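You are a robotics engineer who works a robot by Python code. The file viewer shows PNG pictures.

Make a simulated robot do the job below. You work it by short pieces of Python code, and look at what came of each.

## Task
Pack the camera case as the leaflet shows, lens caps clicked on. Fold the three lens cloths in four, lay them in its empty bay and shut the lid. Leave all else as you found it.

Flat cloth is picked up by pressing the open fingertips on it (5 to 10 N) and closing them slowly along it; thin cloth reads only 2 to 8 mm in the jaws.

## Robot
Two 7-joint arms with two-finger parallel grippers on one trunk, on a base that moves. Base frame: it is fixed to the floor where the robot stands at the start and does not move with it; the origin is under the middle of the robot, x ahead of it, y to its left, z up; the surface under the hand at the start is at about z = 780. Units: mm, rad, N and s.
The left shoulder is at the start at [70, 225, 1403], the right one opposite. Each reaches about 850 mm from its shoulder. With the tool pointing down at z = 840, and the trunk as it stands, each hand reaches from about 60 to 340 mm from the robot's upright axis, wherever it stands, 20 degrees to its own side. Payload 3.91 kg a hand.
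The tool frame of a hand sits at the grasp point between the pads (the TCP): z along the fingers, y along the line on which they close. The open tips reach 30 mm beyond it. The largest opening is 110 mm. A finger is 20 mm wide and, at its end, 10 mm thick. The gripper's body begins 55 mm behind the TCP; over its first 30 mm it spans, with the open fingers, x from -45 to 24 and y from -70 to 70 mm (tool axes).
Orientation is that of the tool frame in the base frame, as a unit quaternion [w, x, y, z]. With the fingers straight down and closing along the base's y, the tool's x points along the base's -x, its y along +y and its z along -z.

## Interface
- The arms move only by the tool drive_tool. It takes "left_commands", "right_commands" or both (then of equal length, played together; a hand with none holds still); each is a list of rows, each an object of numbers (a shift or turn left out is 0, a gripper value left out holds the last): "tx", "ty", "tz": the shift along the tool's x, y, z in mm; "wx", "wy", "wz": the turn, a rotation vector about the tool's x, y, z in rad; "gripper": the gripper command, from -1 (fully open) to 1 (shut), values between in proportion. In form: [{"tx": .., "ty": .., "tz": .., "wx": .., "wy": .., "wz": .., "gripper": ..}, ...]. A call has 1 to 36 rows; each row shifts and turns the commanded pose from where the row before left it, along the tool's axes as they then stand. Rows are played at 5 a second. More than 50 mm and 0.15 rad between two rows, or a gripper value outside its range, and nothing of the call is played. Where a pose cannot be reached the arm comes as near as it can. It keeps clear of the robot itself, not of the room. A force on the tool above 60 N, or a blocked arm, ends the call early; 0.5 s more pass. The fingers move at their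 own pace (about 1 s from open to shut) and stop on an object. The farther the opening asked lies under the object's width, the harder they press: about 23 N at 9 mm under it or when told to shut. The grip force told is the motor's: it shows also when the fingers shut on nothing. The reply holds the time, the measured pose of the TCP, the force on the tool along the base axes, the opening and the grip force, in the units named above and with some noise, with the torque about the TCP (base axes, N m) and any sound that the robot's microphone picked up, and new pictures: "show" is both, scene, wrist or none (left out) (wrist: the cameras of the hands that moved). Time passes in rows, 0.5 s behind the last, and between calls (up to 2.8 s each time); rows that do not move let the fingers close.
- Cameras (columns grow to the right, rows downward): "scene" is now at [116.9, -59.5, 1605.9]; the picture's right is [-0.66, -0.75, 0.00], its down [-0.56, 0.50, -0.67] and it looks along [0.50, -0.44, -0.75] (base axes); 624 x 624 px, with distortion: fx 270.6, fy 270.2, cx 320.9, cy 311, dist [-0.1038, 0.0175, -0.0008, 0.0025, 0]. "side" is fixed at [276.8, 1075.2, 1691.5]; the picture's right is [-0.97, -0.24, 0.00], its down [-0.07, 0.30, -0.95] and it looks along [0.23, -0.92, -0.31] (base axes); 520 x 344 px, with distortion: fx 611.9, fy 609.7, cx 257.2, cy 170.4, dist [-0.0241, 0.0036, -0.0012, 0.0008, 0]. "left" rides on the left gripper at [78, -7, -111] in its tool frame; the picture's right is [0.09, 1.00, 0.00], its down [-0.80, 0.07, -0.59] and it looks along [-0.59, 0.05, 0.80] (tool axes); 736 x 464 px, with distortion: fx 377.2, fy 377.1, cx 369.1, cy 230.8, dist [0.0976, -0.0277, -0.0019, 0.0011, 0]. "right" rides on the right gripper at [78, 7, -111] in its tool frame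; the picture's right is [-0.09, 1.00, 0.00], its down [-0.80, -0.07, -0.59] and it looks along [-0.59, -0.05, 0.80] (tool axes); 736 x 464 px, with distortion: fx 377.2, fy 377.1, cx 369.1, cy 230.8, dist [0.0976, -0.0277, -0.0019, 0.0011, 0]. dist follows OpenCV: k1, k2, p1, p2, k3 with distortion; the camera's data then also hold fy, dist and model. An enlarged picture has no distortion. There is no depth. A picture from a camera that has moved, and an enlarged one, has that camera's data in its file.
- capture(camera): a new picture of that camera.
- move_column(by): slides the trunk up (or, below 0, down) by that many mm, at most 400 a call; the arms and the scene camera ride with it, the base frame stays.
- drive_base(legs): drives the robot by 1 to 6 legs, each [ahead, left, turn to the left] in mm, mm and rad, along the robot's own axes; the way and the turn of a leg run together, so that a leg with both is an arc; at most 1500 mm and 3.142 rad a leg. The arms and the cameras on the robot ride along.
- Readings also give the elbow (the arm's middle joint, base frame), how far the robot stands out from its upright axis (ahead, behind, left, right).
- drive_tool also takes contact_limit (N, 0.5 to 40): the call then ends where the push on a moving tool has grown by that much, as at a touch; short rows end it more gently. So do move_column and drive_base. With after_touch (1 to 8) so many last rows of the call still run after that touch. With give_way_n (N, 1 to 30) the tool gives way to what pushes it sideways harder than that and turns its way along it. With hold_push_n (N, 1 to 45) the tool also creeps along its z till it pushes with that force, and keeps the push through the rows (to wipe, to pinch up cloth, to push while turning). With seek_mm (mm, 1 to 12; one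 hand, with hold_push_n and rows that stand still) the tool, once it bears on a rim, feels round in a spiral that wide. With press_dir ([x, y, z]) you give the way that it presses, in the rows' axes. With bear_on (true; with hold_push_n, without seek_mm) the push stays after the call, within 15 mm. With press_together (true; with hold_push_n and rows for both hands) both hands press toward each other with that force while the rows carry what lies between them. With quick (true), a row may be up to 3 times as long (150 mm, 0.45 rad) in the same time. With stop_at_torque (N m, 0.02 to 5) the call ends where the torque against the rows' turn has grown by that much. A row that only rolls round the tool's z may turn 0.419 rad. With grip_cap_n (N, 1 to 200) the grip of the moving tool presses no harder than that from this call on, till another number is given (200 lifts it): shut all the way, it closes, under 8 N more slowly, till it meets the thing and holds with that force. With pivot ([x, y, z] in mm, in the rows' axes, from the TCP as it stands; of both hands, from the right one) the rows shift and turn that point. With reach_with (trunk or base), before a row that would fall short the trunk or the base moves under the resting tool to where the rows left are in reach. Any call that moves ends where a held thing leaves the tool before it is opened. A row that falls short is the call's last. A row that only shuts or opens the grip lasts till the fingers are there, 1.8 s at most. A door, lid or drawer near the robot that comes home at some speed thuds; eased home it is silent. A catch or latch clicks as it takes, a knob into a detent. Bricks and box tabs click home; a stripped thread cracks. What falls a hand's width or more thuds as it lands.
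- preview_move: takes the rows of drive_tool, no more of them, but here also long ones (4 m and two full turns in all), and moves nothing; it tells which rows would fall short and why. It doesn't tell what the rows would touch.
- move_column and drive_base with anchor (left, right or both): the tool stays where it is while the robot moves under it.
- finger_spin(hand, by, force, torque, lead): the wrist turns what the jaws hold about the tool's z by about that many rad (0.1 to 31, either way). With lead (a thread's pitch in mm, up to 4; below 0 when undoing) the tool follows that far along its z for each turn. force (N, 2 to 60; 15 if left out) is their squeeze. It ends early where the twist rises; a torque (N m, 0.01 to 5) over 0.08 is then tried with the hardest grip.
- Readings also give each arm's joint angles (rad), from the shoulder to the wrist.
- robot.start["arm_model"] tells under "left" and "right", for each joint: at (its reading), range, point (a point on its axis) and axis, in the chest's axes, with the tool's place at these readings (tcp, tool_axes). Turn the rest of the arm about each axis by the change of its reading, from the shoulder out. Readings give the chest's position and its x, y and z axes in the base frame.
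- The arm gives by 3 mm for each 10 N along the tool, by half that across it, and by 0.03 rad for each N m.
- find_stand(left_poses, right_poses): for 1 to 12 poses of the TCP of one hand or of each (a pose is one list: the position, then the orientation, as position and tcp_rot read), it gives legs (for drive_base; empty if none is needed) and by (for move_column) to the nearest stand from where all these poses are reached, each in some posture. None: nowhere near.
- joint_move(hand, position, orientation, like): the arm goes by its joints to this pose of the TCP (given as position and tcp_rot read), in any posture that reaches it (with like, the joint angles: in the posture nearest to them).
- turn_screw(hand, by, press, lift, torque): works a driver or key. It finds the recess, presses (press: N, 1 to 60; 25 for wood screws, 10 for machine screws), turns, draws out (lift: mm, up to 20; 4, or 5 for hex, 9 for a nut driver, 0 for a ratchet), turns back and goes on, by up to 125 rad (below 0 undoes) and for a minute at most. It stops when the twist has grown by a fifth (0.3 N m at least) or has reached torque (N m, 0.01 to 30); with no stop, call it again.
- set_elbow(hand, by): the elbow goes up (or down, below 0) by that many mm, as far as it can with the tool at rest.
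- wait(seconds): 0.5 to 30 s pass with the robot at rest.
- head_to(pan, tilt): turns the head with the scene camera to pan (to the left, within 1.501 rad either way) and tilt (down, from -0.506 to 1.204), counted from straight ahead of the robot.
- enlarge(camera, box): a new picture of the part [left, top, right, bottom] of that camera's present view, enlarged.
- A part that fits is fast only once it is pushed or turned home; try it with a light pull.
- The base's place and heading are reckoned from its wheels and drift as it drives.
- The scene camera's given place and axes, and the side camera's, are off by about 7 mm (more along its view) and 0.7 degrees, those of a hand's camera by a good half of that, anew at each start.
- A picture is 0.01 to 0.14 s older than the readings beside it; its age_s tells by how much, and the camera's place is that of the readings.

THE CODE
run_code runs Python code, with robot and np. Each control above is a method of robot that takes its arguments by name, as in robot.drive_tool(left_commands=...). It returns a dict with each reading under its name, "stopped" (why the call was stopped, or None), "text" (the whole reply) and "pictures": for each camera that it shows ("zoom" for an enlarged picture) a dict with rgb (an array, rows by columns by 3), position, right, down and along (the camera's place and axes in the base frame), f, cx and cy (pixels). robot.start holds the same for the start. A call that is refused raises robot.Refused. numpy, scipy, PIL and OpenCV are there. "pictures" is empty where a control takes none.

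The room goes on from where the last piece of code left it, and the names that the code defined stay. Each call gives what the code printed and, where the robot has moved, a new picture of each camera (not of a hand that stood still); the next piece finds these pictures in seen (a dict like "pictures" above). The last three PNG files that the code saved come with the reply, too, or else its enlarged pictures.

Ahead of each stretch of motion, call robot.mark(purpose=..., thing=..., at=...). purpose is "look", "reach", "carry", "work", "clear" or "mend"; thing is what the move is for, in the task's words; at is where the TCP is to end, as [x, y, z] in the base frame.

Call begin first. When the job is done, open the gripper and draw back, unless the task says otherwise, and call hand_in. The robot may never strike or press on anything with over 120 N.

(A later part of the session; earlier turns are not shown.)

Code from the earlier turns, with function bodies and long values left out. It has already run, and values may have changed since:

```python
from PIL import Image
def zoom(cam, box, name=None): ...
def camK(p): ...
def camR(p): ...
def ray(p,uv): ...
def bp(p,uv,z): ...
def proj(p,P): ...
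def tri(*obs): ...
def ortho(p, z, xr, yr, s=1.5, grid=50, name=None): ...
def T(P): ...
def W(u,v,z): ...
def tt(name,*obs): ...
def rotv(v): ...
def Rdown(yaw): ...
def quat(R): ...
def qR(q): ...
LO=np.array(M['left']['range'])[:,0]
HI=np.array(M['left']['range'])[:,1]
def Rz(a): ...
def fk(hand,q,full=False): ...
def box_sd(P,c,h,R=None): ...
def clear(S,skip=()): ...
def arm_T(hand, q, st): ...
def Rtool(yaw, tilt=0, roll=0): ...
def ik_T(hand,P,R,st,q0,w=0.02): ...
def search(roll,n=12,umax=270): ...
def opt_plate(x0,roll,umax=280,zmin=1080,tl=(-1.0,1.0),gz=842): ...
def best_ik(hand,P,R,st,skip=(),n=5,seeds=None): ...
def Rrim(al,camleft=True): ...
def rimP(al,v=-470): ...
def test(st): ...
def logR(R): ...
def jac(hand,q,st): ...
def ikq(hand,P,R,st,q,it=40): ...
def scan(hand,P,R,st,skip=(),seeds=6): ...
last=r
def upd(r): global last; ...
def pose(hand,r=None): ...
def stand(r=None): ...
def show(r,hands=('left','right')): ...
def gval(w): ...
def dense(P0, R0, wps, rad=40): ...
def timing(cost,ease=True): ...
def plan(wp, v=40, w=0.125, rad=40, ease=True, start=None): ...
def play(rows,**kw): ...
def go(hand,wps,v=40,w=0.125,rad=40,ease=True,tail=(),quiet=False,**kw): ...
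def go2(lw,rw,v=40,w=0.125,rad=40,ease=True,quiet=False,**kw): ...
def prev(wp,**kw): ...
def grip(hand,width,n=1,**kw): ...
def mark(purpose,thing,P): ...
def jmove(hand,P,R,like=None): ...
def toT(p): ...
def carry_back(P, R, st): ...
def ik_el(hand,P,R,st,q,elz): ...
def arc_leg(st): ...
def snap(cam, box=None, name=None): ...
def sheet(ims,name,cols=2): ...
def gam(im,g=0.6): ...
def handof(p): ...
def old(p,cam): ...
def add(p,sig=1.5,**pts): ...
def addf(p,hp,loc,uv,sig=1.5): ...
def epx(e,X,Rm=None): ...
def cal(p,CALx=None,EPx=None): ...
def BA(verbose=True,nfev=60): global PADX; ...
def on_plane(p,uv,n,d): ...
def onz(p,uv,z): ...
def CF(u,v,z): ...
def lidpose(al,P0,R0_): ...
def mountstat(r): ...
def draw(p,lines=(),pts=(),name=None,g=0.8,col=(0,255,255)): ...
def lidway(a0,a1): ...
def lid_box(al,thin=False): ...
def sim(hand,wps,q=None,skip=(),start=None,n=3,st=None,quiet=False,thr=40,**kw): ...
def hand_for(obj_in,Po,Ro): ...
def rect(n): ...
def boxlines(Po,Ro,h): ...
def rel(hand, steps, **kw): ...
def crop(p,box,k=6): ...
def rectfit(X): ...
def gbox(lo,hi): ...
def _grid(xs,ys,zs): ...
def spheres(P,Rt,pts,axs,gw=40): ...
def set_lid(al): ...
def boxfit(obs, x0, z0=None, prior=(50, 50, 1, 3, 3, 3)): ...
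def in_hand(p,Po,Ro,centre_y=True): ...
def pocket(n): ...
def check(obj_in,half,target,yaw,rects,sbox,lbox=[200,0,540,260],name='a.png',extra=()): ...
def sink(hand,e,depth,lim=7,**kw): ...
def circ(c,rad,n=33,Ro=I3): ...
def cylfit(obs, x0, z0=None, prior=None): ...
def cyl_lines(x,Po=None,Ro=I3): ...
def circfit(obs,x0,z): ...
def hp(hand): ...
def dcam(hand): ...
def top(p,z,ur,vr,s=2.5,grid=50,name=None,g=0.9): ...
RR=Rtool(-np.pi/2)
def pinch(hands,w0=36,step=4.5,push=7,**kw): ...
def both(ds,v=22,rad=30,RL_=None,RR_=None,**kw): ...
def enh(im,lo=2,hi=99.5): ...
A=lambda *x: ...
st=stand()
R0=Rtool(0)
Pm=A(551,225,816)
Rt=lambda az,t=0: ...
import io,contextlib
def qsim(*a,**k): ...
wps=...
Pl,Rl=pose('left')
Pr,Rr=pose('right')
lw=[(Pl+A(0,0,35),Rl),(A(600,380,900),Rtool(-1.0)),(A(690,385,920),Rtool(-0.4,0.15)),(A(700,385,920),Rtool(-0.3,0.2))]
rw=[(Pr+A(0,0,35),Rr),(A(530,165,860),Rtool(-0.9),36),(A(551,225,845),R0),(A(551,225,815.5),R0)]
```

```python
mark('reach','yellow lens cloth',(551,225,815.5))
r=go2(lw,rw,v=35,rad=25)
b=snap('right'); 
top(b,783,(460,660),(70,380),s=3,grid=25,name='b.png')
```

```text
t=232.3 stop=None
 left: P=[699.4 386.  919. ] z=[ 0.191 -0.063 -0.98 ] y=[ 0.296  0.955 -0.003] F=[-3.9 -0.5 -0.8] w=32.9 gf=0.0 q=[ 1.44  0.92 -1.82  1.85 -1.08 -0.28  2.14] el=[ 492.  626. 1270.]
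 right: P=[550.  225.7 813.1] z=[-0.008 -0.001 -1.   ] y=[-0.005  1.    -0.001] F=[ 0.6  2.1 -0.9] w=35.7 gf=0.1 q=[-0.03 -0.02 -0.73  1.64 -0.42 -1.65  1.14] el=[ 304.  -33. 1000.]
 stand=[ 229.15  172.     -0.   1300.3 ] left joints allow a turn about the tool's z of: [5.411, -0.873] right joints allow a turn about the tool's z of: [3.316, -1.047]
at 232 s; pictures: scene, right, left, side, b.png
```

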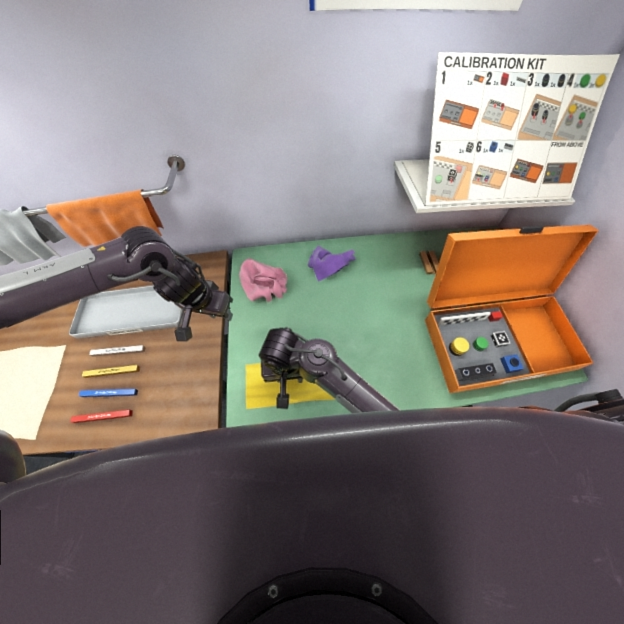

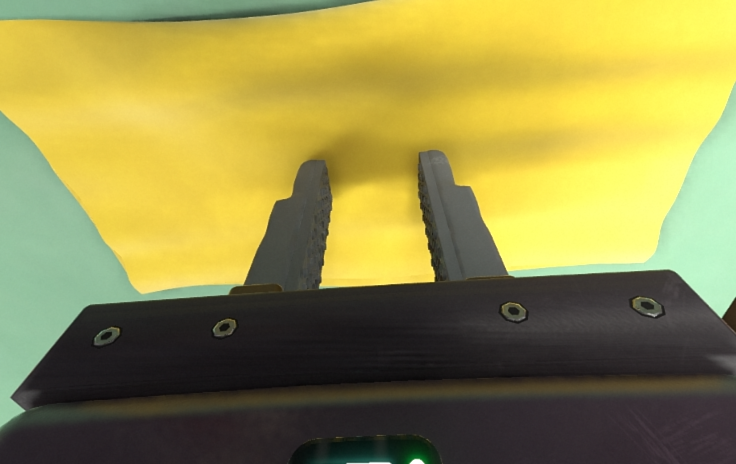

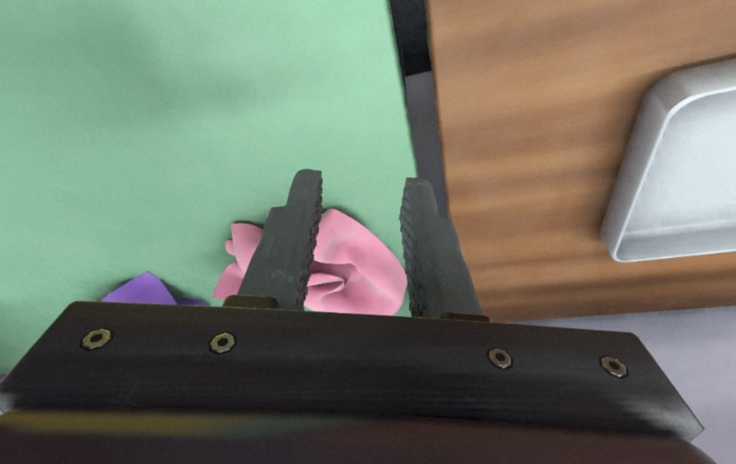

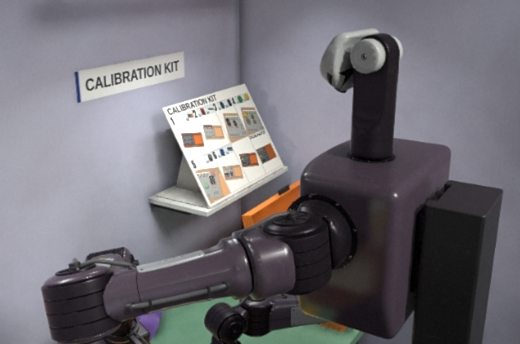

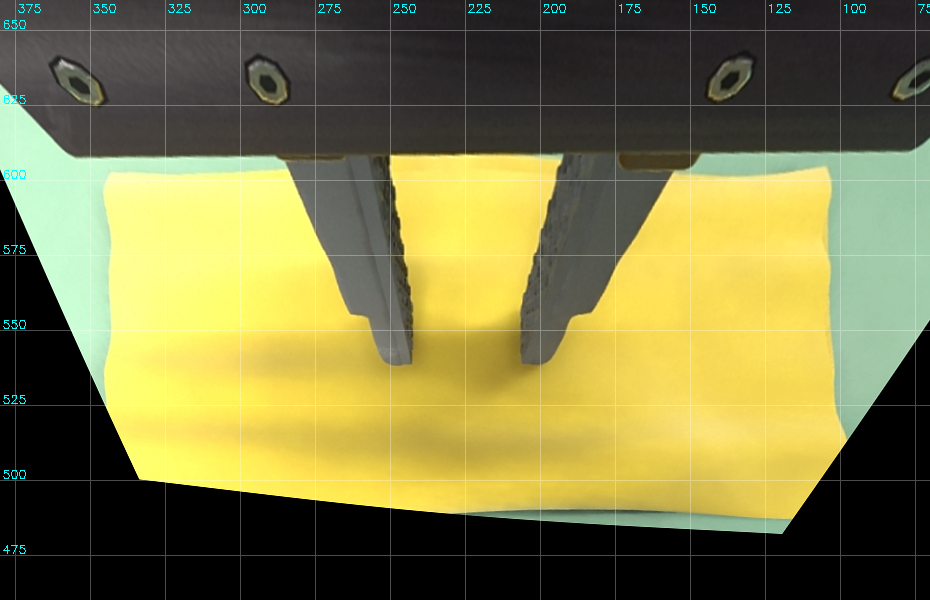

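```python
mark('work','yellow lens cloth',(551,225,811))
r=pinch(('right',))
b=snap('right'); Image.fromarray(b['rgb']).save('a.png')
```

```text
t=236.9 stop=None
 right: P=[550.8 226.8 811.5] z=[-0.006 -0.003 -1.   ] y=[-0.009  1.    -0.003] F=[-1.2  1.1  6.9] w=1.8 gf=23.2 q=[-0.02 -0.02 -0.73  1.63 -0.42 -1.64  1.14] el=[ 306.  -33. 1001.]
 stand=[ 229.15  172.     -0.   1300.3 ] right joints allow a turn about the tool's z of: [3.316, -1.396]
at 237 s; pictures: scene, right, side, a.png
```

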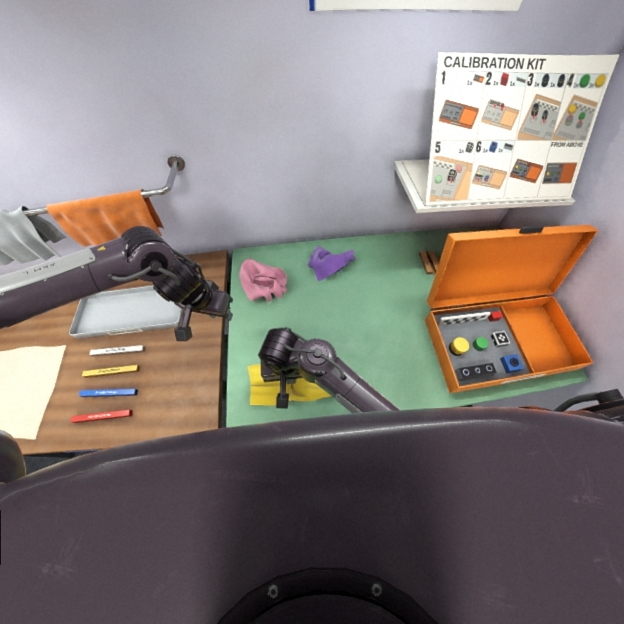

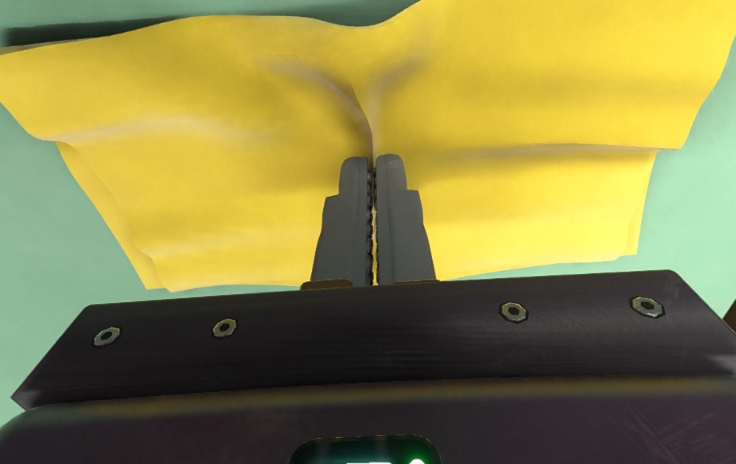

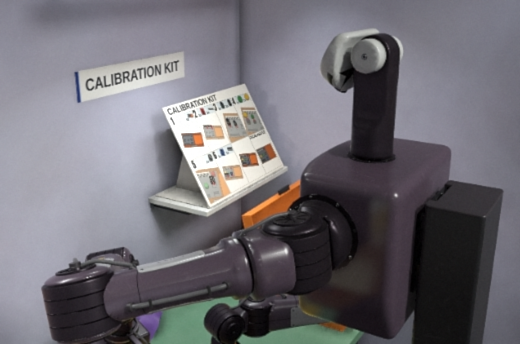

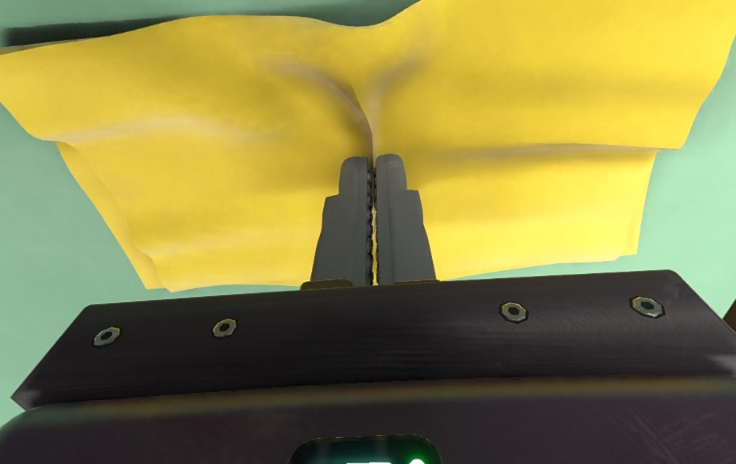

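```python
top(b,783,(460,660),(70,380),s=3,grid=25,name='b.png')
z1=snap('right',[20,100,240,310]); z2=snap('right',[520,90,736,290]); z3=snap('right',[260,0,480,170]); c=snap('scene',[235,345,345,420])
sheet([z1['rgb'],z2['rgb'],z3['rgb'],gam(c['rgb'],0.8)],'a.png')
```

```text
at 237 s; pictures: b.png, a.png
```

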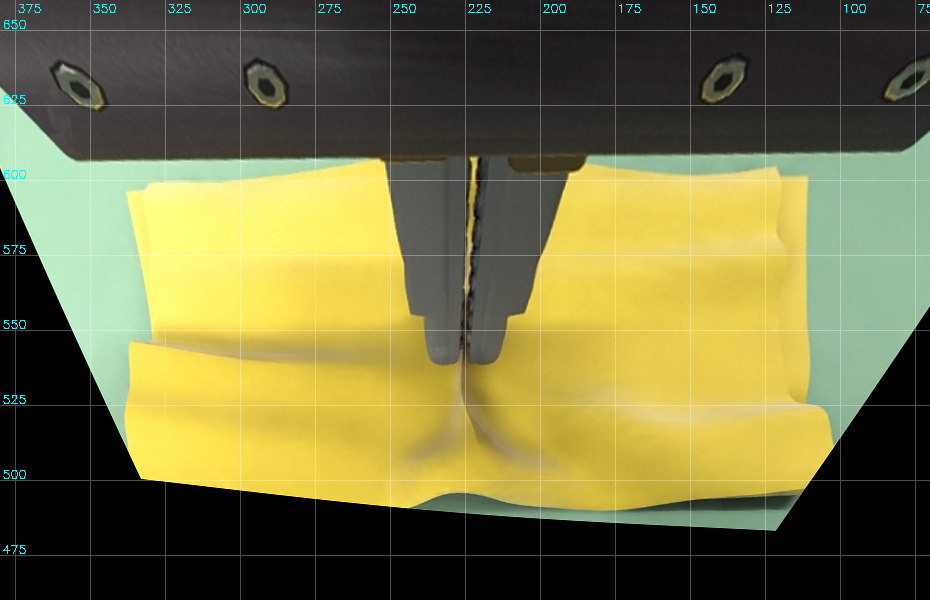

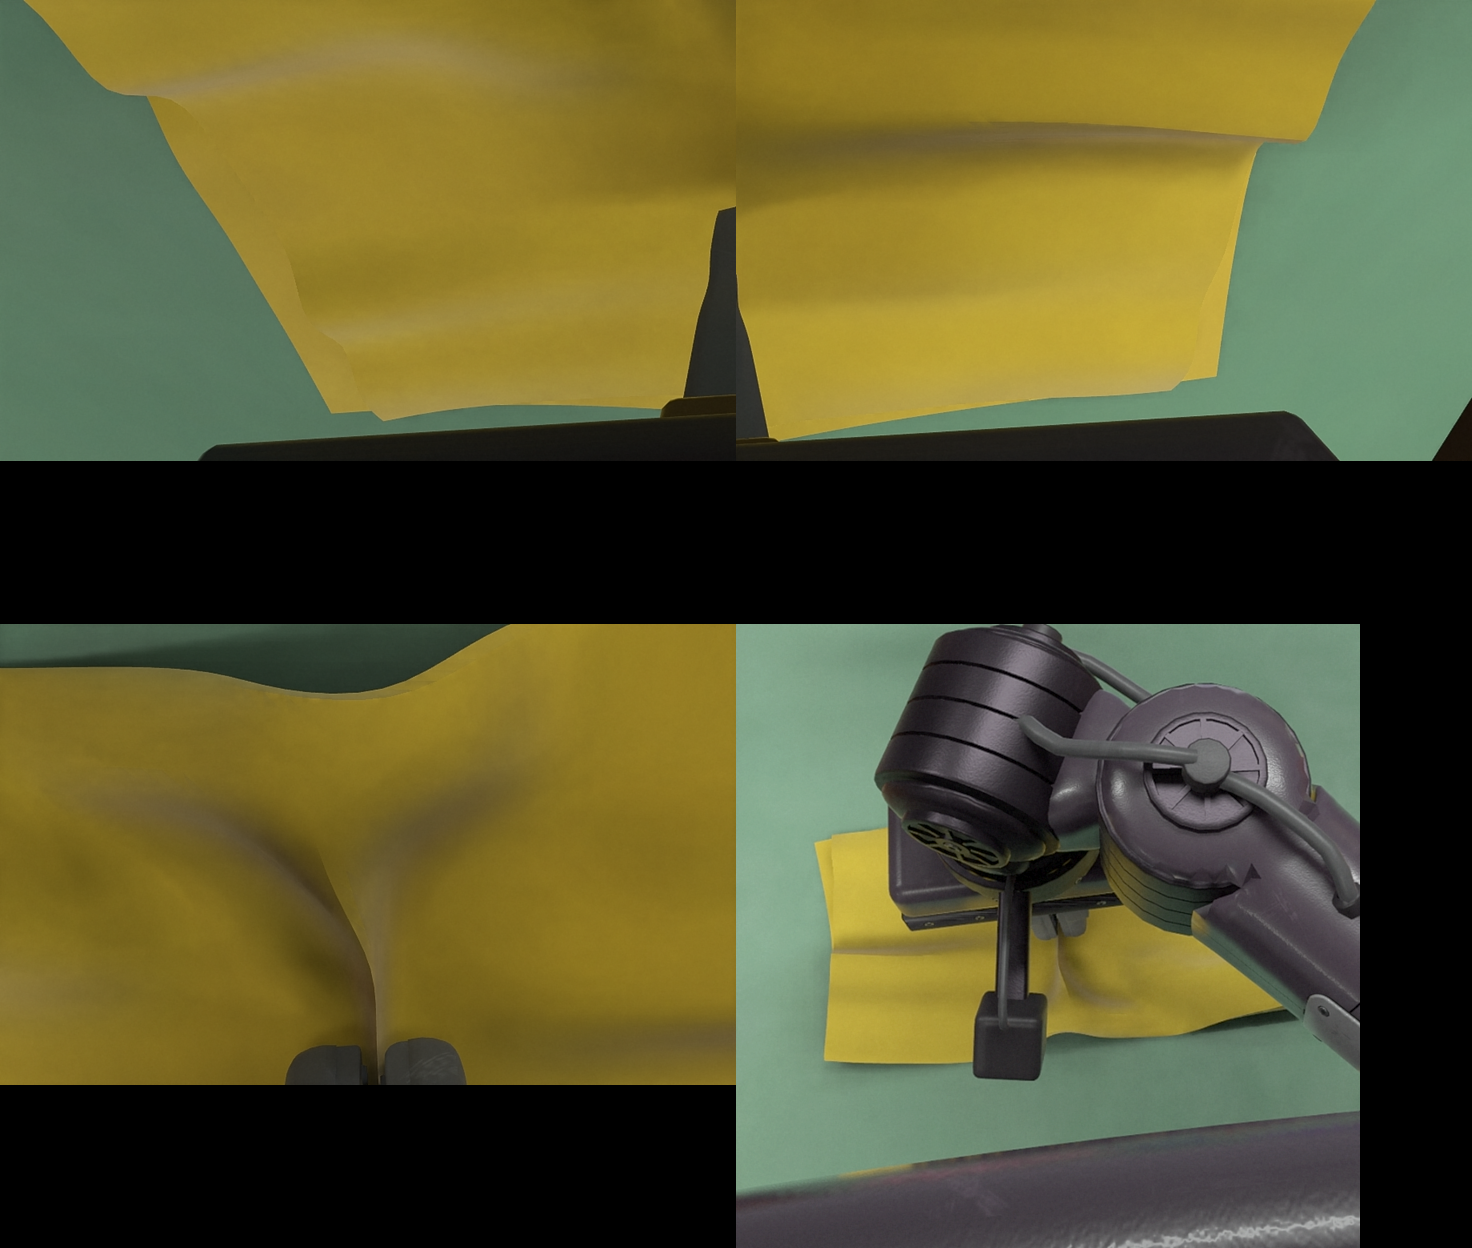

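```python
mark('mend','yellow lens cloth',(551,226,811.5))
def unpinch(hands,w1=36,ty=0.0,push=5,step=5,w0=9):
    ws=list(np.arange(w0,w1-1,step))+[w1]
    if not isinstance(ty,dict): ty={h:ty for h in hands}
    cm={h+'_commands':[{}]*2+[dict(gripper=gval(w),ty=ty[h]/len(ws)) for w in ws]+[{},{}] for h in hands}
    r=upd(robot.drive_tool(**cm,hold_push_n=push)); show(r,hands); return r
r=unpinch(('right',),w1=40,push=6)
b=snap('right'); top(b,783,(460,660),(70,380),s=3,grid=25,name='b.png')
print(r['text'][-900:])
```

```text
t=245.5 stop=None
 right: P=[550.5 225.7 811.5] z=[-0.002 -0.002 -1.   ] y=[-0.005  1.    -0.002] F=[-1.5  1.   4.2] w=39.2 gf=0.2 q=[-0.02 -0.01 -0.74  1.64 -0.42 -1.64  1.14] el=[ 305.  -35. 1000.]
 stand=[ 229.15  172.     -0.   1300.3 ] right joints allow a turn about the tool's z of: [3.316, -1.396]
, 0.0, -1.44]
left_torque: [-0.24, -0.33, -0.1]
left_grip_width: 32.9
left_gripper_force: 0.1
left_joint angles: [1.442, 0.925, -1.817, 1.852, -1.079, -0.283, 2.14]
left_elbow: [660.0, 446.0, 1270.0]
right_position: [593.1, 47.0, 811.5]
right_tcp_rot: [-0.001, 0.152, 0.988, -0.001]
right_force: [-1.1, 1.4, 4.2]
right_mean force: [-0.26, 1.69, 5.21]
right_torque: [-0.24, 0.02, 0.04]
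right_grip_width: 39.2
right_gripper_force: 0.2
right_joint angles: [-0.024, -0.014, -0.735, 1.639, -0.415, -1.637, 1.141]
right_elbow: [280.0, -126.0, 1000.0]
right joints allow a turn about the tool's z of: [3.316, -1.396]
trunk travel left (down, up): [-795.0, 145.0]
robot x, y, heading: [270.7, 93.9, -0.311]
stands out: [510.0, 260.0, 530.0, 290.0]
chest position: [273.4, 96.1, 1300.3]
chest axes: [[0.9516, -0.3073, -0.0025], [0.3073, 0.9516, -0.0011], [0.0028, 0.0003, 1.0]]
head pan, tilt: [-0.119, 1.051]
at 246 s; pictures: scene, right, side, b.png
```

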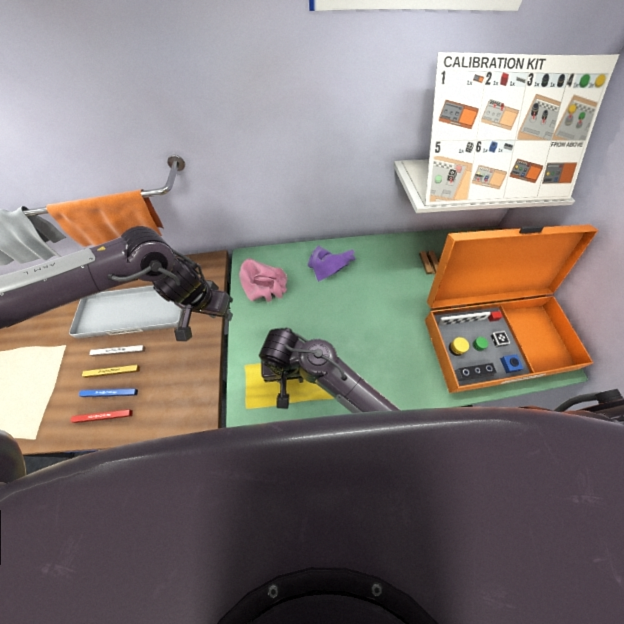

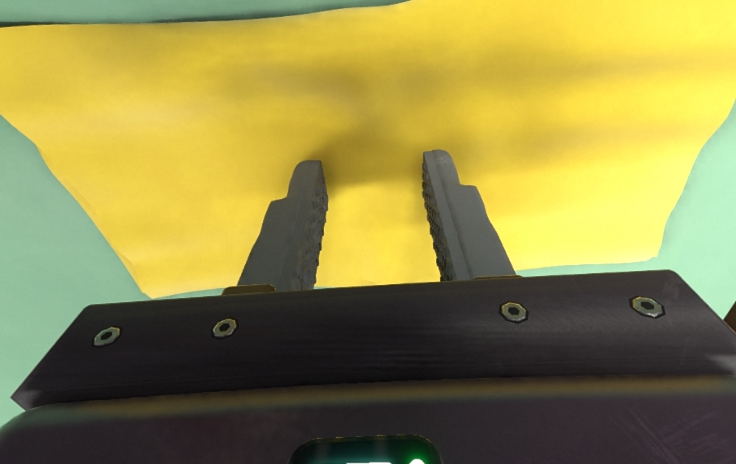

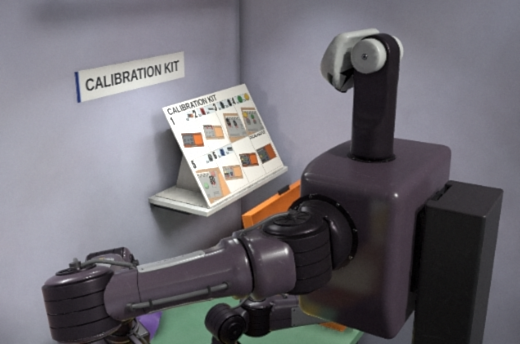

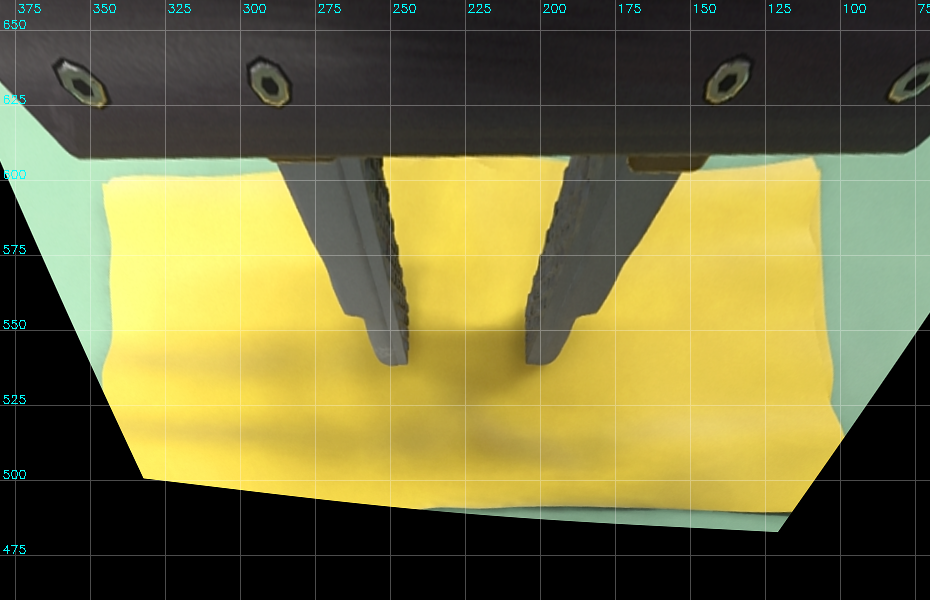

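```python
def pairp(C,az,tl,tr,lean=0,D=98):
    e=A(np.cos(az),np.sin(az),0); Lm=rotv(-e*lean)   # lean>0: wrists toward the left of e
    Rl=Lm@Rtool(az+np.pi,tl); Rr=Lm@Rtool(az,tr); C=np.array(C,float)
    return (C+e*D/2-30*Rl[:,2],Rl),(C-e*D/2-30*Rr[:,2],Rr)
print(pairp((560,-500,800),0,0.1,0.3,0.3))
def gap(ql,qr,st):
    a=spheres(*arm_T('left',ql,st)); b=spheres(*arm_T('right',qr,st))
    return float((np.linalg.norm(a[:,None,:3]-b[None,:,:3],axis=2)-a[:,None,3]-b[None,:,3]).min())
def torso(hand,q,st):
    S=spheres(*arm_T(hand,q,st))[3:]; return float((box_sd(S[:,:3],np.r_[st[0],st[1],st[3]-75]+Rz(st[2])@A(20,0,0),(130,175,175),Rz(st[2]))-S[:,3]).min())
st=stand()
for tl,tr in [(0.2,0.2),(0.1,0.3),(0.0,0.35)]:
    (Pl,Rl),(Pr,Rr)=pairp((551,224,785),0,tl,tr)
    ql0=np.array(last['left_joint angles']); ql0[6]-=2.84
    ql,e1=ikq('left',Pl,Rl,st,ql0); qr,e2=ikq('right',Pr,Rr,st,last['right_joint angles'])
    print(tl,tr,e1,e2,ql.round(2),qr.round(2),'gap',gap(ql,qr,st),'torso',torso('left',ql,st),torso('right',qr,st))
```

```text
((array([ 611.9950025 , -491.1786849 ,  828.51691358]), array([[ 0.99500417, -0.        , -0.09983342],
       [-0.02950279, -0.95533649, -0.29404384],
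       [-0.09537451,  0.29552021, -0.95056379]])), (array([ 502.1343938 , -491.5303629 ,  827.38003422]), array([[-0.95533649,  0.        ,  0.29552021],
       [-0.08733219,  0.95533649, -0.28232124],
       [-0.28232124, -0.29552021, -0.91266781]])))
0.2 0.2 0.14018610787965824 0.009983234125633093 [ 1.21  0.31 -1.86  1.45 -1.22 -0.11 -0.42] [ 0.1   0.26 -1.16  1.81 -0.3  -1.54  1.47] gap 46.330337007225296 torso 103.04215554023844 5.421684813723111
0.1 0.3 0.06363408770500525 0.17203157386274678 [ 1.21  0.34 -1.87  1.55 -1.18 -0.24 -0.37] [ 0.25  0.32 -1.37  1.83 -0.22 -1.51  1.6 ] gap 46.905731474740264 torso 106.53876554687344 6.646775631579182
0.0 0.35 0.03738202869764216 0.0017093994507202436 [ 1.2   0.37 -1.88  1.64 -1.15 -0.37 -0.33] [ 0.33  0.33 -1.48  1.84 -0.17 -1.5   1.66] gap 43.396180090816586 torso 108.93254747825799 8.757720924572887
at 246 s; pictures: none, as the robot has not moved
```

```python
def run_pair(path,st,ql,qr,skip=('case','table','plate'),n=3,verbose=False):
    # path: list of (C,az,tl,tr,lean)
    worst={'jm':9,'gap':999,'torso':999,'err':0}; X=np.array([np.r_[p[0],p[1:]] for p in path],float)
    for i in range(len(X)):
        for f in ([1.] if i==0 else np.linspace(0,1,n+1)[1:]):
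            x=X[i] if i==0 else X[i-1]*(1-f)+X[i]*f
            (Pl,Rl),(Pr,Rr)=pairp(x[:3],*x[3:])
            ql,e1=ikq('left',Pl,Rl,st,ql); qr,e2=ikq('right',Pr,Rr,st,qr)
            worst['err']=max(worst['err'],e1,e2); worst['jm']=min(worst['jm'],np.minimum(ql-LO,HI-ql).min(),np.minimum(qr-LO,HI-qr).min())
            worst['gap']=min(worst['gap'],gap(ql,qr,st)); worst['torso']=min(worst['torso'],torso('left',ql,st),torso('right',qr,st))
            for h,q in (('left',ql),('right',qr)):
                for k,v in clear(spheres(*arm_T(h,q,st)),skip).items():
                    if v<worst.get(h[0]+k,45): worst[h[0]+k]=v
        if verbose: print(x.round(2),ql.round(2),qr.round(2),round(e1),round(e2),arm_T('left',ql,st)[2][3].round(),arm_T('right',qr,st)[2][3].round())
    return {k:round(float(v),2) for k,v in worst.items()},ql,qr
tl,tr=0.1,0.25
bay=[((565,-450,792),0,tl,tr,0.1),((565,-500,830),0,tl,tr,0.25),((565,-570,905),0,tl,tr,0.35),((565,-540,965),0,tl,tr,0.3)]
res=[]
qlA=[1.2,0.2,-1.8,1.2,-1.2,-0.2,-0.4]; qrA=[0.25,0.32,-1.0,1.83,-0.22,-1.5,1.6]
import time; t0=time.time()
for u in (160,230):
  for v in (-150,-220,-290):
    for hd in (-0.9,-0.6,-0.3):
      for cz in (1300,):
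        s=(u,v,hd,cz); w,_,_=run_pair(bay,s,qlA,qrA,n=1); print(s,w)
print(time.time()-t0)
```

```text
(160, -150, -0.9, 1300) {'jm': 0.13, 'gap': 41.73, 'torso': -36.67, 'err': 0.12, 'llid': 5.95, 'lrwall': 15.8, 'llidT': 16.47, 'rrwall': 13.72}
(160, -150, -0.6, 1300) {'jm': 0.09, 'gap': 41.78, 'torso': -57.37, 'err': 0.06, 'llid': 5.95, 'lrwall': 15.7, 'llidT': 16.47, 'rrwall': 13.72}
(160, -150, -0.3, 1300) {'jm': 0.0, 'gap': 96.9, 'torso': -62.56, 'err': 148.89, 'llid': -10.7, 'llidT': -13.25, 'llidB': 15.06, 'lshelf': 21.99, 'rrwall': 13.7}
(160, -220, -0.9, 1300) {'jm': 0.12, 'gap': 41.67, 'torso': -58.44, 'err': 0.14, 'llid': 6.07, 'llidT': 16.5, 'rrwall': 12.7, 'lrwall': 15.76}
(160, -220, -0.6, 1300) {'jm': 0.07, 'gap': 41.7, 'torso': -48.21, 'err': 0.14, 'llid': 6.03, 'rrwall': 13.72, 'lrwall': 15.81, 'llidT': 16.46}
(160, -220, -0.3, 1300) {'jm': 0.05, 'gap': 41.75, 'torso': -33.44, 'err': 0.13, 'llid': 6.0, 'rrwall': -1.18, 'lrwall': 15.71, 'llidT': 16.47}
(160, -290, -0.9, 1300) {'jm': 0.1, 'gap': 41.71, 'torso': -70.69, 'err': 0.09, 'llid': 5.96, 'llidT': 16.53, 'rrwall': -12.86, 'lrwall': 15.73}
(160, -290, -0.6, 1300) {'jm': 0.03, 'gap': 41.75, 'torso': -41.69, 'err': 0.09, 'llid': 5.95, 'llidT': 16.48, 'rrwall': -40.16, 'lrwall': 15.77}
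(160, -290, -0.3, 1300) {'jm': 0.02, 'gap': 41.72, 'torso': -17.52, 'err': 0.17, 'llid': 5.96, 'rrwall': -66.76, 'lrwall': 15.82, 'llidT': 16.47}
(230, -150, -0.9, 1300) {'jm': 0.05, 'gap': 41.77, 'torso': -85.26, 'err': 0.12, 'llid': 5.95, 'llidT': 16.44, 'lrwall': 15.79, 'rrwall': 13.72}
(230, -150, -0.6, 1300) {'jm': 0.08, 'gap': 41.69, 'torso': -73.36, 'err': 0.14, 'llid': 5.95, 'llidT': 16.46, 'lrwall': 15.7, 'rrwall': 13.7}
(230, -150, -0.3, 1300) {'jm': 0.0, 'gap': 74.23, 'torso': -88.87, 'err': 161.54, 'llid': -26.49, 'llidT': -14.21, 'llidB': 15.7, 'rrwall': 13.69}
(230, -220, -0.9, 1300) {'jm': 0.07, 'gap': 41.75, 'torso': -68.3, 'err': 0.1, 'llid': 5.95, 'llidT': 16.47, 'rrwall': 13.72, 'lrwall': 15.77}
(230, -220, -0.6, 1300) {'jm': 0.07, 'gap': 41.74, 'torso': -41.83, 'err': 0.13, 'llid': 5.95, 'llidT': 16.43, 'rrwall': 9.32, 'lrwall': 15.8}
(230, -220, -0.3, 1300) {'jm': 0.09, 'gap': 41.68, 'torso': -29.08, 'err': 0.15, 'llid': 5.95, 'llidT': 16.46, 'rrwall': -31.05, 'lrwall': 15.7}
(230, -290, -0.9, 1300) {'jm': 0.04, 'gap': 41.73, 'torso': -54.64, 'err': 0.14, 'llid': 5.95, 'llidT': 16.51, 'rrwall': -17.07, 'lrwall': 15.73}
(230, -290, -0.6, 1300) {'jm': 0.02, 'gap': 41.75, 'torso': -40.03, 'err': 0.1, 'llid': 5.95, 'llidT': 16.45, 'rrwall': -56.85, 'lrwall': 15.77}
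(230, -290, -0.3, 1300) {'jm': 0.05, 'gap': 41.75, 'torso': -3.89, 'err': 0.13, 'llid': 5.98, 'llidT': 16.44, 'rrwall': -103.17, 'lrwall': 15.8}
0.2953968048095703
at 246 s; pictures: none, as the robot has not moved
```

```python
def virt(P,R,s_from,s_to):
    M=Rz(s_to[2]-s_from[2]); return M@(P-A(s_from[0],s_from[1],s_from[3]))+A(s_to[0],s_to[1],s_to[3]),M@R
def longrows(start,poses):
    p,R=start; rows=[]
    for P,Rn in poses:
        d=R.T@(P-p); a=logR(R.T@Rn); rows.append(dict(tx=float(d[0]),ty=float(d[1]),tz=float(d[2]),wx=float(a[0]),wy=float(a[1]),wz=float(a[2]))); p,R=P,Rn
    return rows
def pv(L,Rr_):
    r=robot.preview_move(left_commands=longrows(pose('left'),L),right_commands=longrows(pose('right'),Rr_)); return r['text']
tl,tr=0.05,0.3
(Pl,Rl),(Pr,Rr)=pairp((551,224,785),0,tl,tr)
L0=[(A(690,360,900),Rtool(-1.7)),(Pl+A(10,10,50),Rl),(Pl,Rl)]; R0_=[(A(540,225,840),R0),(Pr+A(0,0,20),Rr),(Pr,Rr)]
print(pv(L0,R0_))
for C in [(600,224,920),(620,200,965),(620,100,965)]:
    l,r_=pairp(C,0.0,tl,tr); print(C,pv(L0+[l],R0_+[r_]))
    l,r_=pairp(C,0.6,tl,tr); print(C,pv(L0+[l],R0_+[r_]))
```

```text
every row is in reach
(600, 224, 920) every row is in reach
(600, 224, 920) every row is in reach
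(620, 200, 965) every row is in reach
(620, 200, 965) right hand would fall short: row 4 (row 4: the arm would meet the robot's body; short by 24.0 mm and 0.07 rad; another posture of the arm reaches the last pose; with reach_with the robot looks for a place from which the rows are in reach)
(620, 100, 965) every row is in reach
(620, 100, 965) right hand would fall short: row 4 (row 4: the arm would meet the robot's body; short by 52.0 mm and 0.122 rad; another posture of the arm reaches the last pose; with reach_with the robot looks for a place from which the rows are in reach)
at 246 s; pictures: scene, side
```

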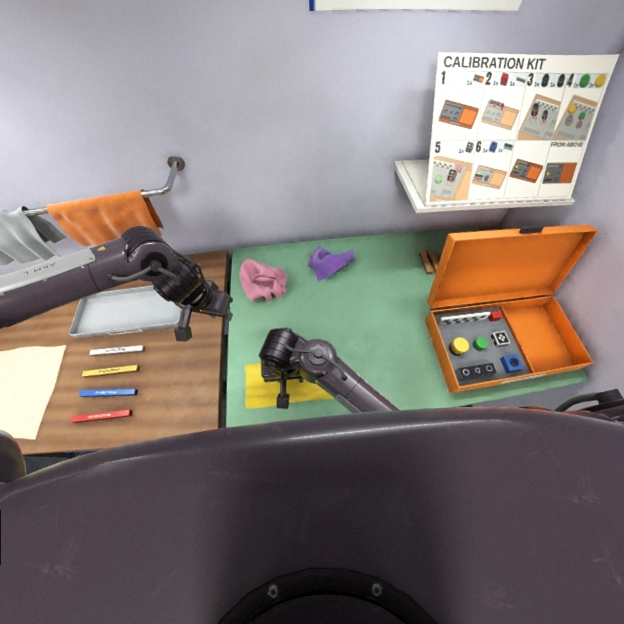

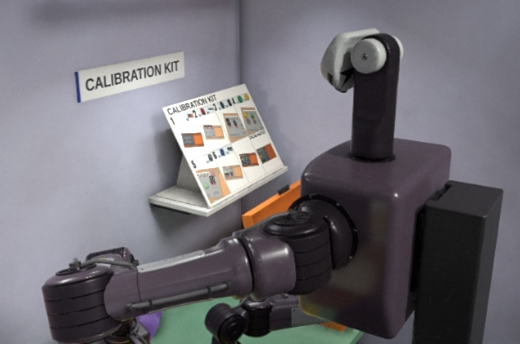

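```python
import re
bay=[((558,-500,965),0,tl,tr,0.5),((558,-568,905),0,tl,tr,0.55),((558,-505,830),0,tl,tr,0.35),((558,-455,792),0,tl,tr,0.2),((558,-440,792),0,tl,tr,0.1)]
l1,r1=pairp((610,224,920),0,tl,tr)
t0=time.time()
for s in [(u,v,hd,cz) for u in (60,120,180) for v in (-200,-280) for hd in (-0.7,-0.4,-0.1) for cz in (1300,1380)]:
    LL=[];RRs=[]
    for p in bay:
        l,r_=pairp(*p); LL.append(virt(*l,s,st)); RRs.append(virt(*r_,s,st))
    t=pv(L0+[l1]+LL,R0_+[r1]+RRs)
    print(s,re.sub(r'; another.*?reach\)|; with reach_with.*?reach\)|hand would fall short|\(1 is at the shoulder\)','',t)[:260].replace('\n',' '))
    if time.time()-t0>100: break
```

```text
(60, -200, -0.7, 1300) every row is in reach
(60, -200, -0.7, 1380) every row is in reach
(60, -200, -0.4, 1300) every row is in reach
(60, -200, -0.4, 1380) left : row 7, 8, 9 (row 7: joint 3 at its end ; short by 93.0 mm and 0.209 rad; the last pose is in reach with the trunk moved by -150.0 mm
(60, -200, -0.1, 1300) left : row 5, 6, 7, 8, 9 (row 5: the arm would meet the robot's body; short by 28.0 mm and 0.052 rad; no clear posture reaches the last pose from here; it does with the base 0.0 mm ahead and -100.0 to the left and the trunk moved by -150.0 right : row 5 (row 5
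(60, -200, -0.1, 1380) left : row 5, 6, 7, 8, 9 (row 5: the arm would meet the robot's body; short by 50.0 mm and 0.07 rad; no clear posture reaches the last pose from here; it does with the base 71.0 mm ahead and -71.0 to the left and the trunk moved by -150.0
(60, -280, -0.7, 1300) every row is in reach
(60, -280, -0.7, 1380) every row is in reach
(60, -280, -0.4, 1300) every row is in reach
(60, -280, -0.4, 1380) every row is in reach
(60, -280, -0.1, 1300) left : row 6, 7, 8, 9 (row 6: the arm would meet the robot's body; short by 18.0 mm and 0.017 rad; the last pose is in reach with the trunk moved by -150.0 mm
(60, -280, -0.1, 1380) left : row 6, 7, 8, 9 (row 6: the arm would meet the robot's body; short by 54.0 mm and 0.017 rad; the last pose is in reach with the trunk moved by -250.0 mm
(120, -200, -0.7, 1300) every row is in reach
(120, -200, -0.7, 1380) every row is in reach
(120, -200, -0.4, 1300) every row is in reach
(120, -200, -0.4, 1380) left : row 9 (row 9: the arm would meet the robot's body; short by 11.0 mm and 0.087 rad
(120, -200, -0.1, 1300) left : row 6, 7, 8, 9 (row 6: the arm would meet the robot's body; short by 68.0 mm and 0.035 rad; no clear posture reaches the last pose from here; it does with the base 0.0 mm ahead and -100.0 to the left; it does with the tool turned by [-0.436, -0.279, 0.0
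(120, -200, -0.1, 1380) left : row 6, 7, 8, 9 (row 6: the arm would meet the robot's body; short by 93.0 mm and 0.052 rad; no clear posture reaches the last pose from here; it does with the base 0.0 mm ahead and -100.0 to the left and the trunk moved by -150.0
(120, -280, -0.7, 1300) every row is in reach
(120, -280, -0.7, 1380) every row is in reach
(120, -280, -0.4, 1300) every row is in reach
(120, -280, -0.4, 1380) every row is in reach
(120, -280, -0.1, 1300) right : row 5 (row 5: joint 6 at its end ; short by 69.0 mm and 0.157 rad
(120, -280, -0.1, 1380) left : row 6, 7, 8, 9 (row 6: the arm would meet the robot's body; short by 4.0 mm and 0.0 rad; the last pose is in reach with the trunk moved by -100.0 mm
(180, -200, -0.7, 1300) every row is in reach
(180, -200, -0.7, 1380) every row is in reach
(180, -200, -0.4, 1300) every row is in reach
(180, -200, -0.4, 1380) every row is in reach
(180, -200, -0.1, 1300) left : row 6, 7, 8, 9 (row 6: the arm would meet the robot's body; short by 34.0 mm and 0.017 rad; no clear posture reaches the last pose from here; it does with the base 0.0 mm ahead and -100.0 to the left; it does with the tool turned by [-0.227, -0.14, 0.03
(180, -200, -0.1, 1380) left : row 6, 7, 8, 9 (row 6: the arm would meet the robot's body; short by 61.0 mm and 0.017 rad; no clear posture reaches the last pose from here; it does with the base 71.0 mm ahead and -71.0 to the left
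(180, -280, -0.7, 1300) every row is in reach
(180, -280, -0.7, 1380) every row is in reach
(180, -280, -0.4, 1300) right : row 5 (row 5: joint 6 at its end ; short by 15.0 mm and 0.07 rad
(180, -280, -0.4, 1380) every row is in reach
(180, -280, -0.1, 1300) right : row 5 (row 5: joint 6 at its end ; short by 103.0 mm and 0.244 rad
(180, -280, -0.1, 1380) left : row 9 (row 9: the arm would meet the robot's body; short by 8.0 mm and 0.07 rad; the last pose is in reach with the trunk moved by -50.0 mm
at 246 s; pictures: scene, side
```

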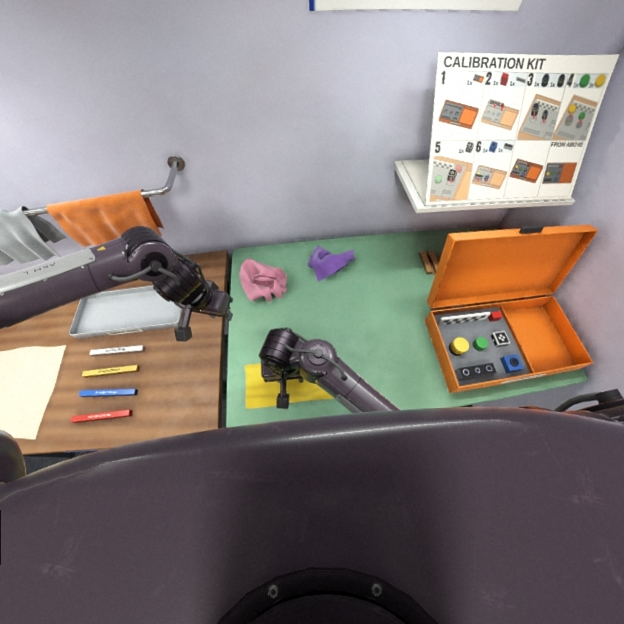

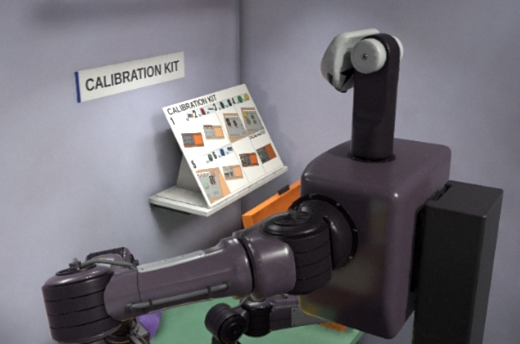

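```python
ql0=np.array(last['left_joint angles']); ql0[6]-=2.84
_,qlp,qrp=run_pair([((551,224,785),0,tl,tr,0),((610,224,920),0,tl,tr,0)],st,ql0,last['right_joint angles'],verbose=True)
for s in [(200,-120,-0.7,1300),(190,-160,-0.7,1300),(180,-200,-0.7,1300),(160,-160,-0.8,1300),(140,-170,-0.7,1300),(220,-160,-0.8,1300)]:
    LL=[];RRs=[]
    for p in bay:
        l,r_=pairp(*p); LL.append(virt(*l,s,st)); RRs.append(virt(*r_,s,st))
    t=pv(L0+[l1]+LL,R0_+[r1]+RRs)
    Cv_,_=virt(A(610,224,920),np.eye(3),st,s)
    _,a_,b_=run_pair([(Cv_,s[2]-st[2],tl,tr,0),bay[0]],s,qlp,qrp,n=6)
    w,a2,b2=run_pair(bay,s,a_,b_)
    print(s,t[:60],Cv_.round(),w,arm_T('left',a2,s)[2][3].round(),arm_T('right',b2,s)[2][3].round())
```

```text
[551.   224.   785.     0.     0.05   0.3    0.  ] [ 1.21  0.35 -1.88  1.59 -1.16 -0.3  -0.35] [ 0.25  0.32 -1.37  1.83 -0.22 -1.51  1.6 ] 0 0 [ 566.  483. 1192.] [ 374. -129. 1020.]
[610.   224.   920.     0.     0.05   0.3    0.  ] [ 1.45  0.38 -1.7   1.65 -1.42 -0.08 -0.3 ] [ 0.11  0.12 -0.97  2.04 -0.31 -1.85  1.27] 0 0 [ 582.  490. 1263.] [ 344.  -75. 1005.]
(200, -120, -0.7, 1300) right hand would fall short: row 5 (row 5: the arm would mee [ 525. -325.  920.] {'jm': 0.26, 'gap': 42.44, 'torso': 42.68, 'err': 0.04, 'llidT': 29.16, 'lrwall': 38.31, 'rrwall': 33.28, 'llid': 20.13} [ 632. -143. 1186.] [  99. -422. 1013.]
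(190, -160, -0.7, 1300) right hand would fall short: row 5 (row 5: the arm would mee [ 515. -365.  920.] {'jm': 0.2, 'gap': 42.44, 'torso': 33.78, 'err': 0.04, 'llidT': 29.16, 'rrwall': 14.35, 'lrwall': 38.3, 'llid': 20.13} [ 643. -144. 1186.] [ 101. -469. 1015.]
(180, -200, -0.7, 1300) every row is in reach [ 505. -405.  920.] {'jm': 0.14, 'gap': 42.44, 'torso': 21.0, 'err': 0.03, 'llidT': 29.16, 'rrwall': -17.05, 'lrwall': 38.3, 'llid': 20.13} [ 648. -145. 1189.] [ 109. -511. 1016.]
(160, -160, -0.8, 1300) every row is in reach [ 463. -397.  920.] {'jm': 0.24, 'gap': 42.44, 'torso': 6.33, 'err': 0.02, 'llidT': 29.16, 'rrwall': 22.15, 'lrwall': 38.3, 'llid': 20.13} [ 635. -146. 1193.] [ 100. -460. 1020.]
(140, -170, -0.7, 1300) every row is in reach [ 465. -375.  920.] {'jm': 0.21, 'gap': 42.44, 'torso': 12.51, 'err': 0.02, 'llidT': 29.16, 'rrwall': 7.1, 'lrwall': 38.3, 'llid': 20.13} [ 599. -147. 1193.] [ 102. -477. 1019.]
(220, -160, -0.8, 1300) right hand would fall short: row 5 (row 5: the arm would mee [ 523. -397.  920.] {'jm': 0.21, 'gap': 42.44, 'torso': 27.54, 'err': 0.04, 'llidT': 29.16, 'lrwall': 38.3, 'rrwall': 23.23, 'llid': 20.13} [ 690. -151. 1185.] [ 102. -461. 1015.]
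at 246 s; pictures: scene, side
```

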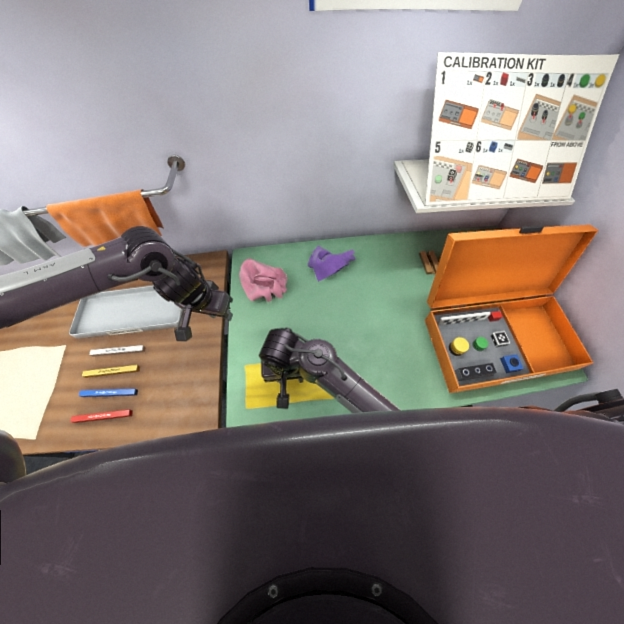

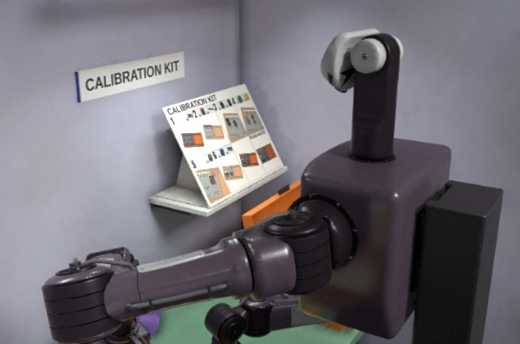

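```python
for s in [(u,v,hd,1300) for u in (130,170,210) for v in (-70,-110) for hd in (-0.7,-0.85)]:
    LL=[];RRs=[]
    for p in bay:
        l,r_=pairp(*p); LL.append(virt(*l,s,st)); RRs.append(virt(*r_,s,st))
    t=pv(L0+[l1]+LL,R0_+[r1]+RRs)
    Cv_,_=virt(A(610,224,920),np.eye(3),st,s)
    _,a_,b_=run_pair([(Cv_,s[2]-st[2],tl,tr,0),bay[0]],s,qlp,qrp,n=6)
    w,a2,b2=run_pair(bay,s,a_,b_)
    print(s,t[:130],w['jm'],w['torso'],w['err'],arm_T('left',a2,s)[2][3].round(),arm_T('right',b2,s)[2][3].round())
```

```text
(130, -70, -0.7, 1300) every row is in reach 0.14 18.98 0.15 [ 469. -184. 1190.] [ 101. -387. 1024.]
(130, -70, -0.85, 1300) every row is in reach 0.37 2.01 0.18 [ 562. -154. 1195.] [ 102. -383. 1039.]
(130, -110, -0.7, 1300) every row is in reach 0.3 17.53 0.03 [ 549. -156. 1193.] [  98. -422. 1022.]
(130, -110, -0.85, 1300) every row is in reach 0.36 -2.9 0.19 [ 592. -149. 1196.] [  99. -415. 1034.]
(170, -70, -0.7, 1300) every row is in reach 0.32 30.7 0.04 [ 551. -155. 1191.] [ 103. -375. 1014.]
(170, -70, -0.85, 1300) every row is in reach 0.37 11.53 0.04 [ 606. -146. 1191.] [ 104. -375. 1024.]
(170, -110, -0.7, 1300) every row is in reach 0.28 32.82 0.03 [ 595. -146. 1190.] [  99. -416. 1014.]
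(170, -110, -0.85, 1300) every row is in reach 0.32 11.05 0.02 [ 632. -146. 1191.] [ 100. -410. 1022.]
(210, -70, -0.7, 1300) right hand would fall short: row 5 (row 5: the arm would meet the robot's body; short by 51.0 mm and 0.175 rad; another posture of 0.34 40.4 0.04 [ 600. -145. 1187.] [ 106. -361. 1010.]
(210, -70, -0.85, 1300) every row is in reach 0.36 26.01 0.03 [ 645. -145. 1187.] [ 107. -362. 1015.]
(210, -110, -0.7, 1300) right hand would fall short: row 5 (row 5: the arm would meet the robot's body; short by 34.0 mm and 0.14 rad; another posture of  0.28 46.91 0.04 [ 635. -143. 1185.] [ 100. -409. 1012.]
(210, -110, -0.85, 1300) every row is in reach 0.3 23.94 0.03 [ 669. -148. 1186.] [ 101. -402. 1015.]
at 246 s; pictures: scene, side
```

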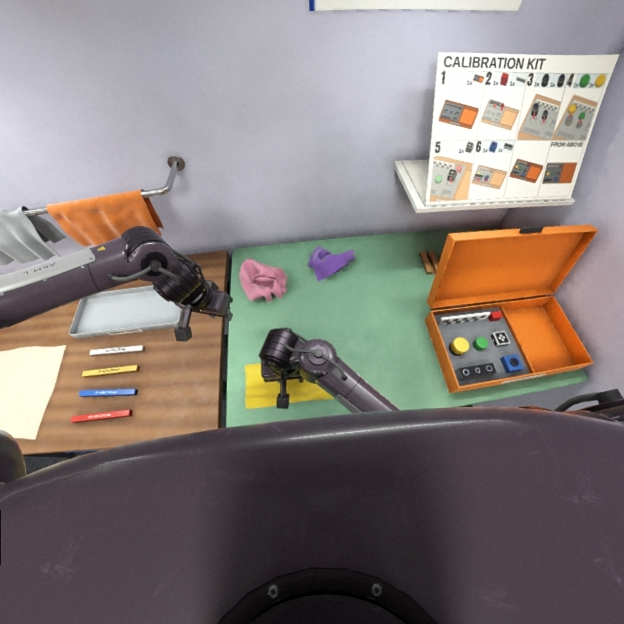

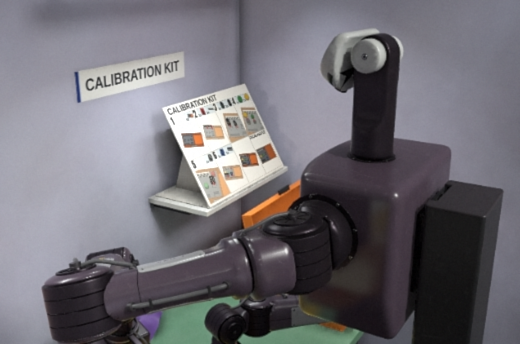

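```python
SB=(170,-70,-0.75,1300); DD=92
(Pl,Rl),(Pr,Rr)=pairp((551.5,224.5,788),0,tl,tr,D=DD)
P1,R1=pose('right')
lw=[(A(690,360,905),Rtool(-1.3,0.1),44),(A(650,290,880),Rtool(-2.4,0.05)),(Pl+A(5,5,35),Rl),(Pl,Rl)]
rw=[(P1+A(0,0,15),R1),(Pr+A(5,0,20),Rr,44),(Pr+A(0,0,6),Rr),(Pr,Rr)]
prev({'left':lw,'right':rw},v=35,rad=25,w=0.135)
mark('reach','yellow lens cloth',Pl)
r=go2(lw,rw,v=35,rad=25,w=0.135)
a=snap('left'); b=snap('right')
top(a,783,(460,660),(70,380),s=2.3,grid=25,name='a.png'); top(b,783,(460,660),(70,380),s=2.3,grid=25,name='b.png')
```

```text
24 rows: every row is in reach
t=250.8 stop=None
 left: P=[600.2 223.3 817.7] z=[-0.051  0.004 -0.999] y=[ 0.003 -1.    -0.004] F=[-2.6  0.9  0.8] w=43.8 gf=0.1 q=[ 1.44  0.24 -2.17  1.66 -0.96 -0.13 -0.17] el=[ 590.  454. 1251.]
 right: P=[496.2 224.1 814.2] z=[ 0.293 -0.002 -0.956] y=[-0.001  1.    -0.003] F=[-0.8 -0.7  0.1] w=43.8 gf=0.0 q=[ 0.25  0.32 -1.36  1.84 -0.25 -1.51  1.61] el=[ 372. -128. 1020.]
 stand=[ 229.15  172.     -0.   1300.4 ] left joints allow a turn about the tool's z of: [2.967, -3.491] right joints allow a turn about the tool's z of: [2.967, -5.76]
at 251 s; pictures: scene, right, left, side, a.png, b.png
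```

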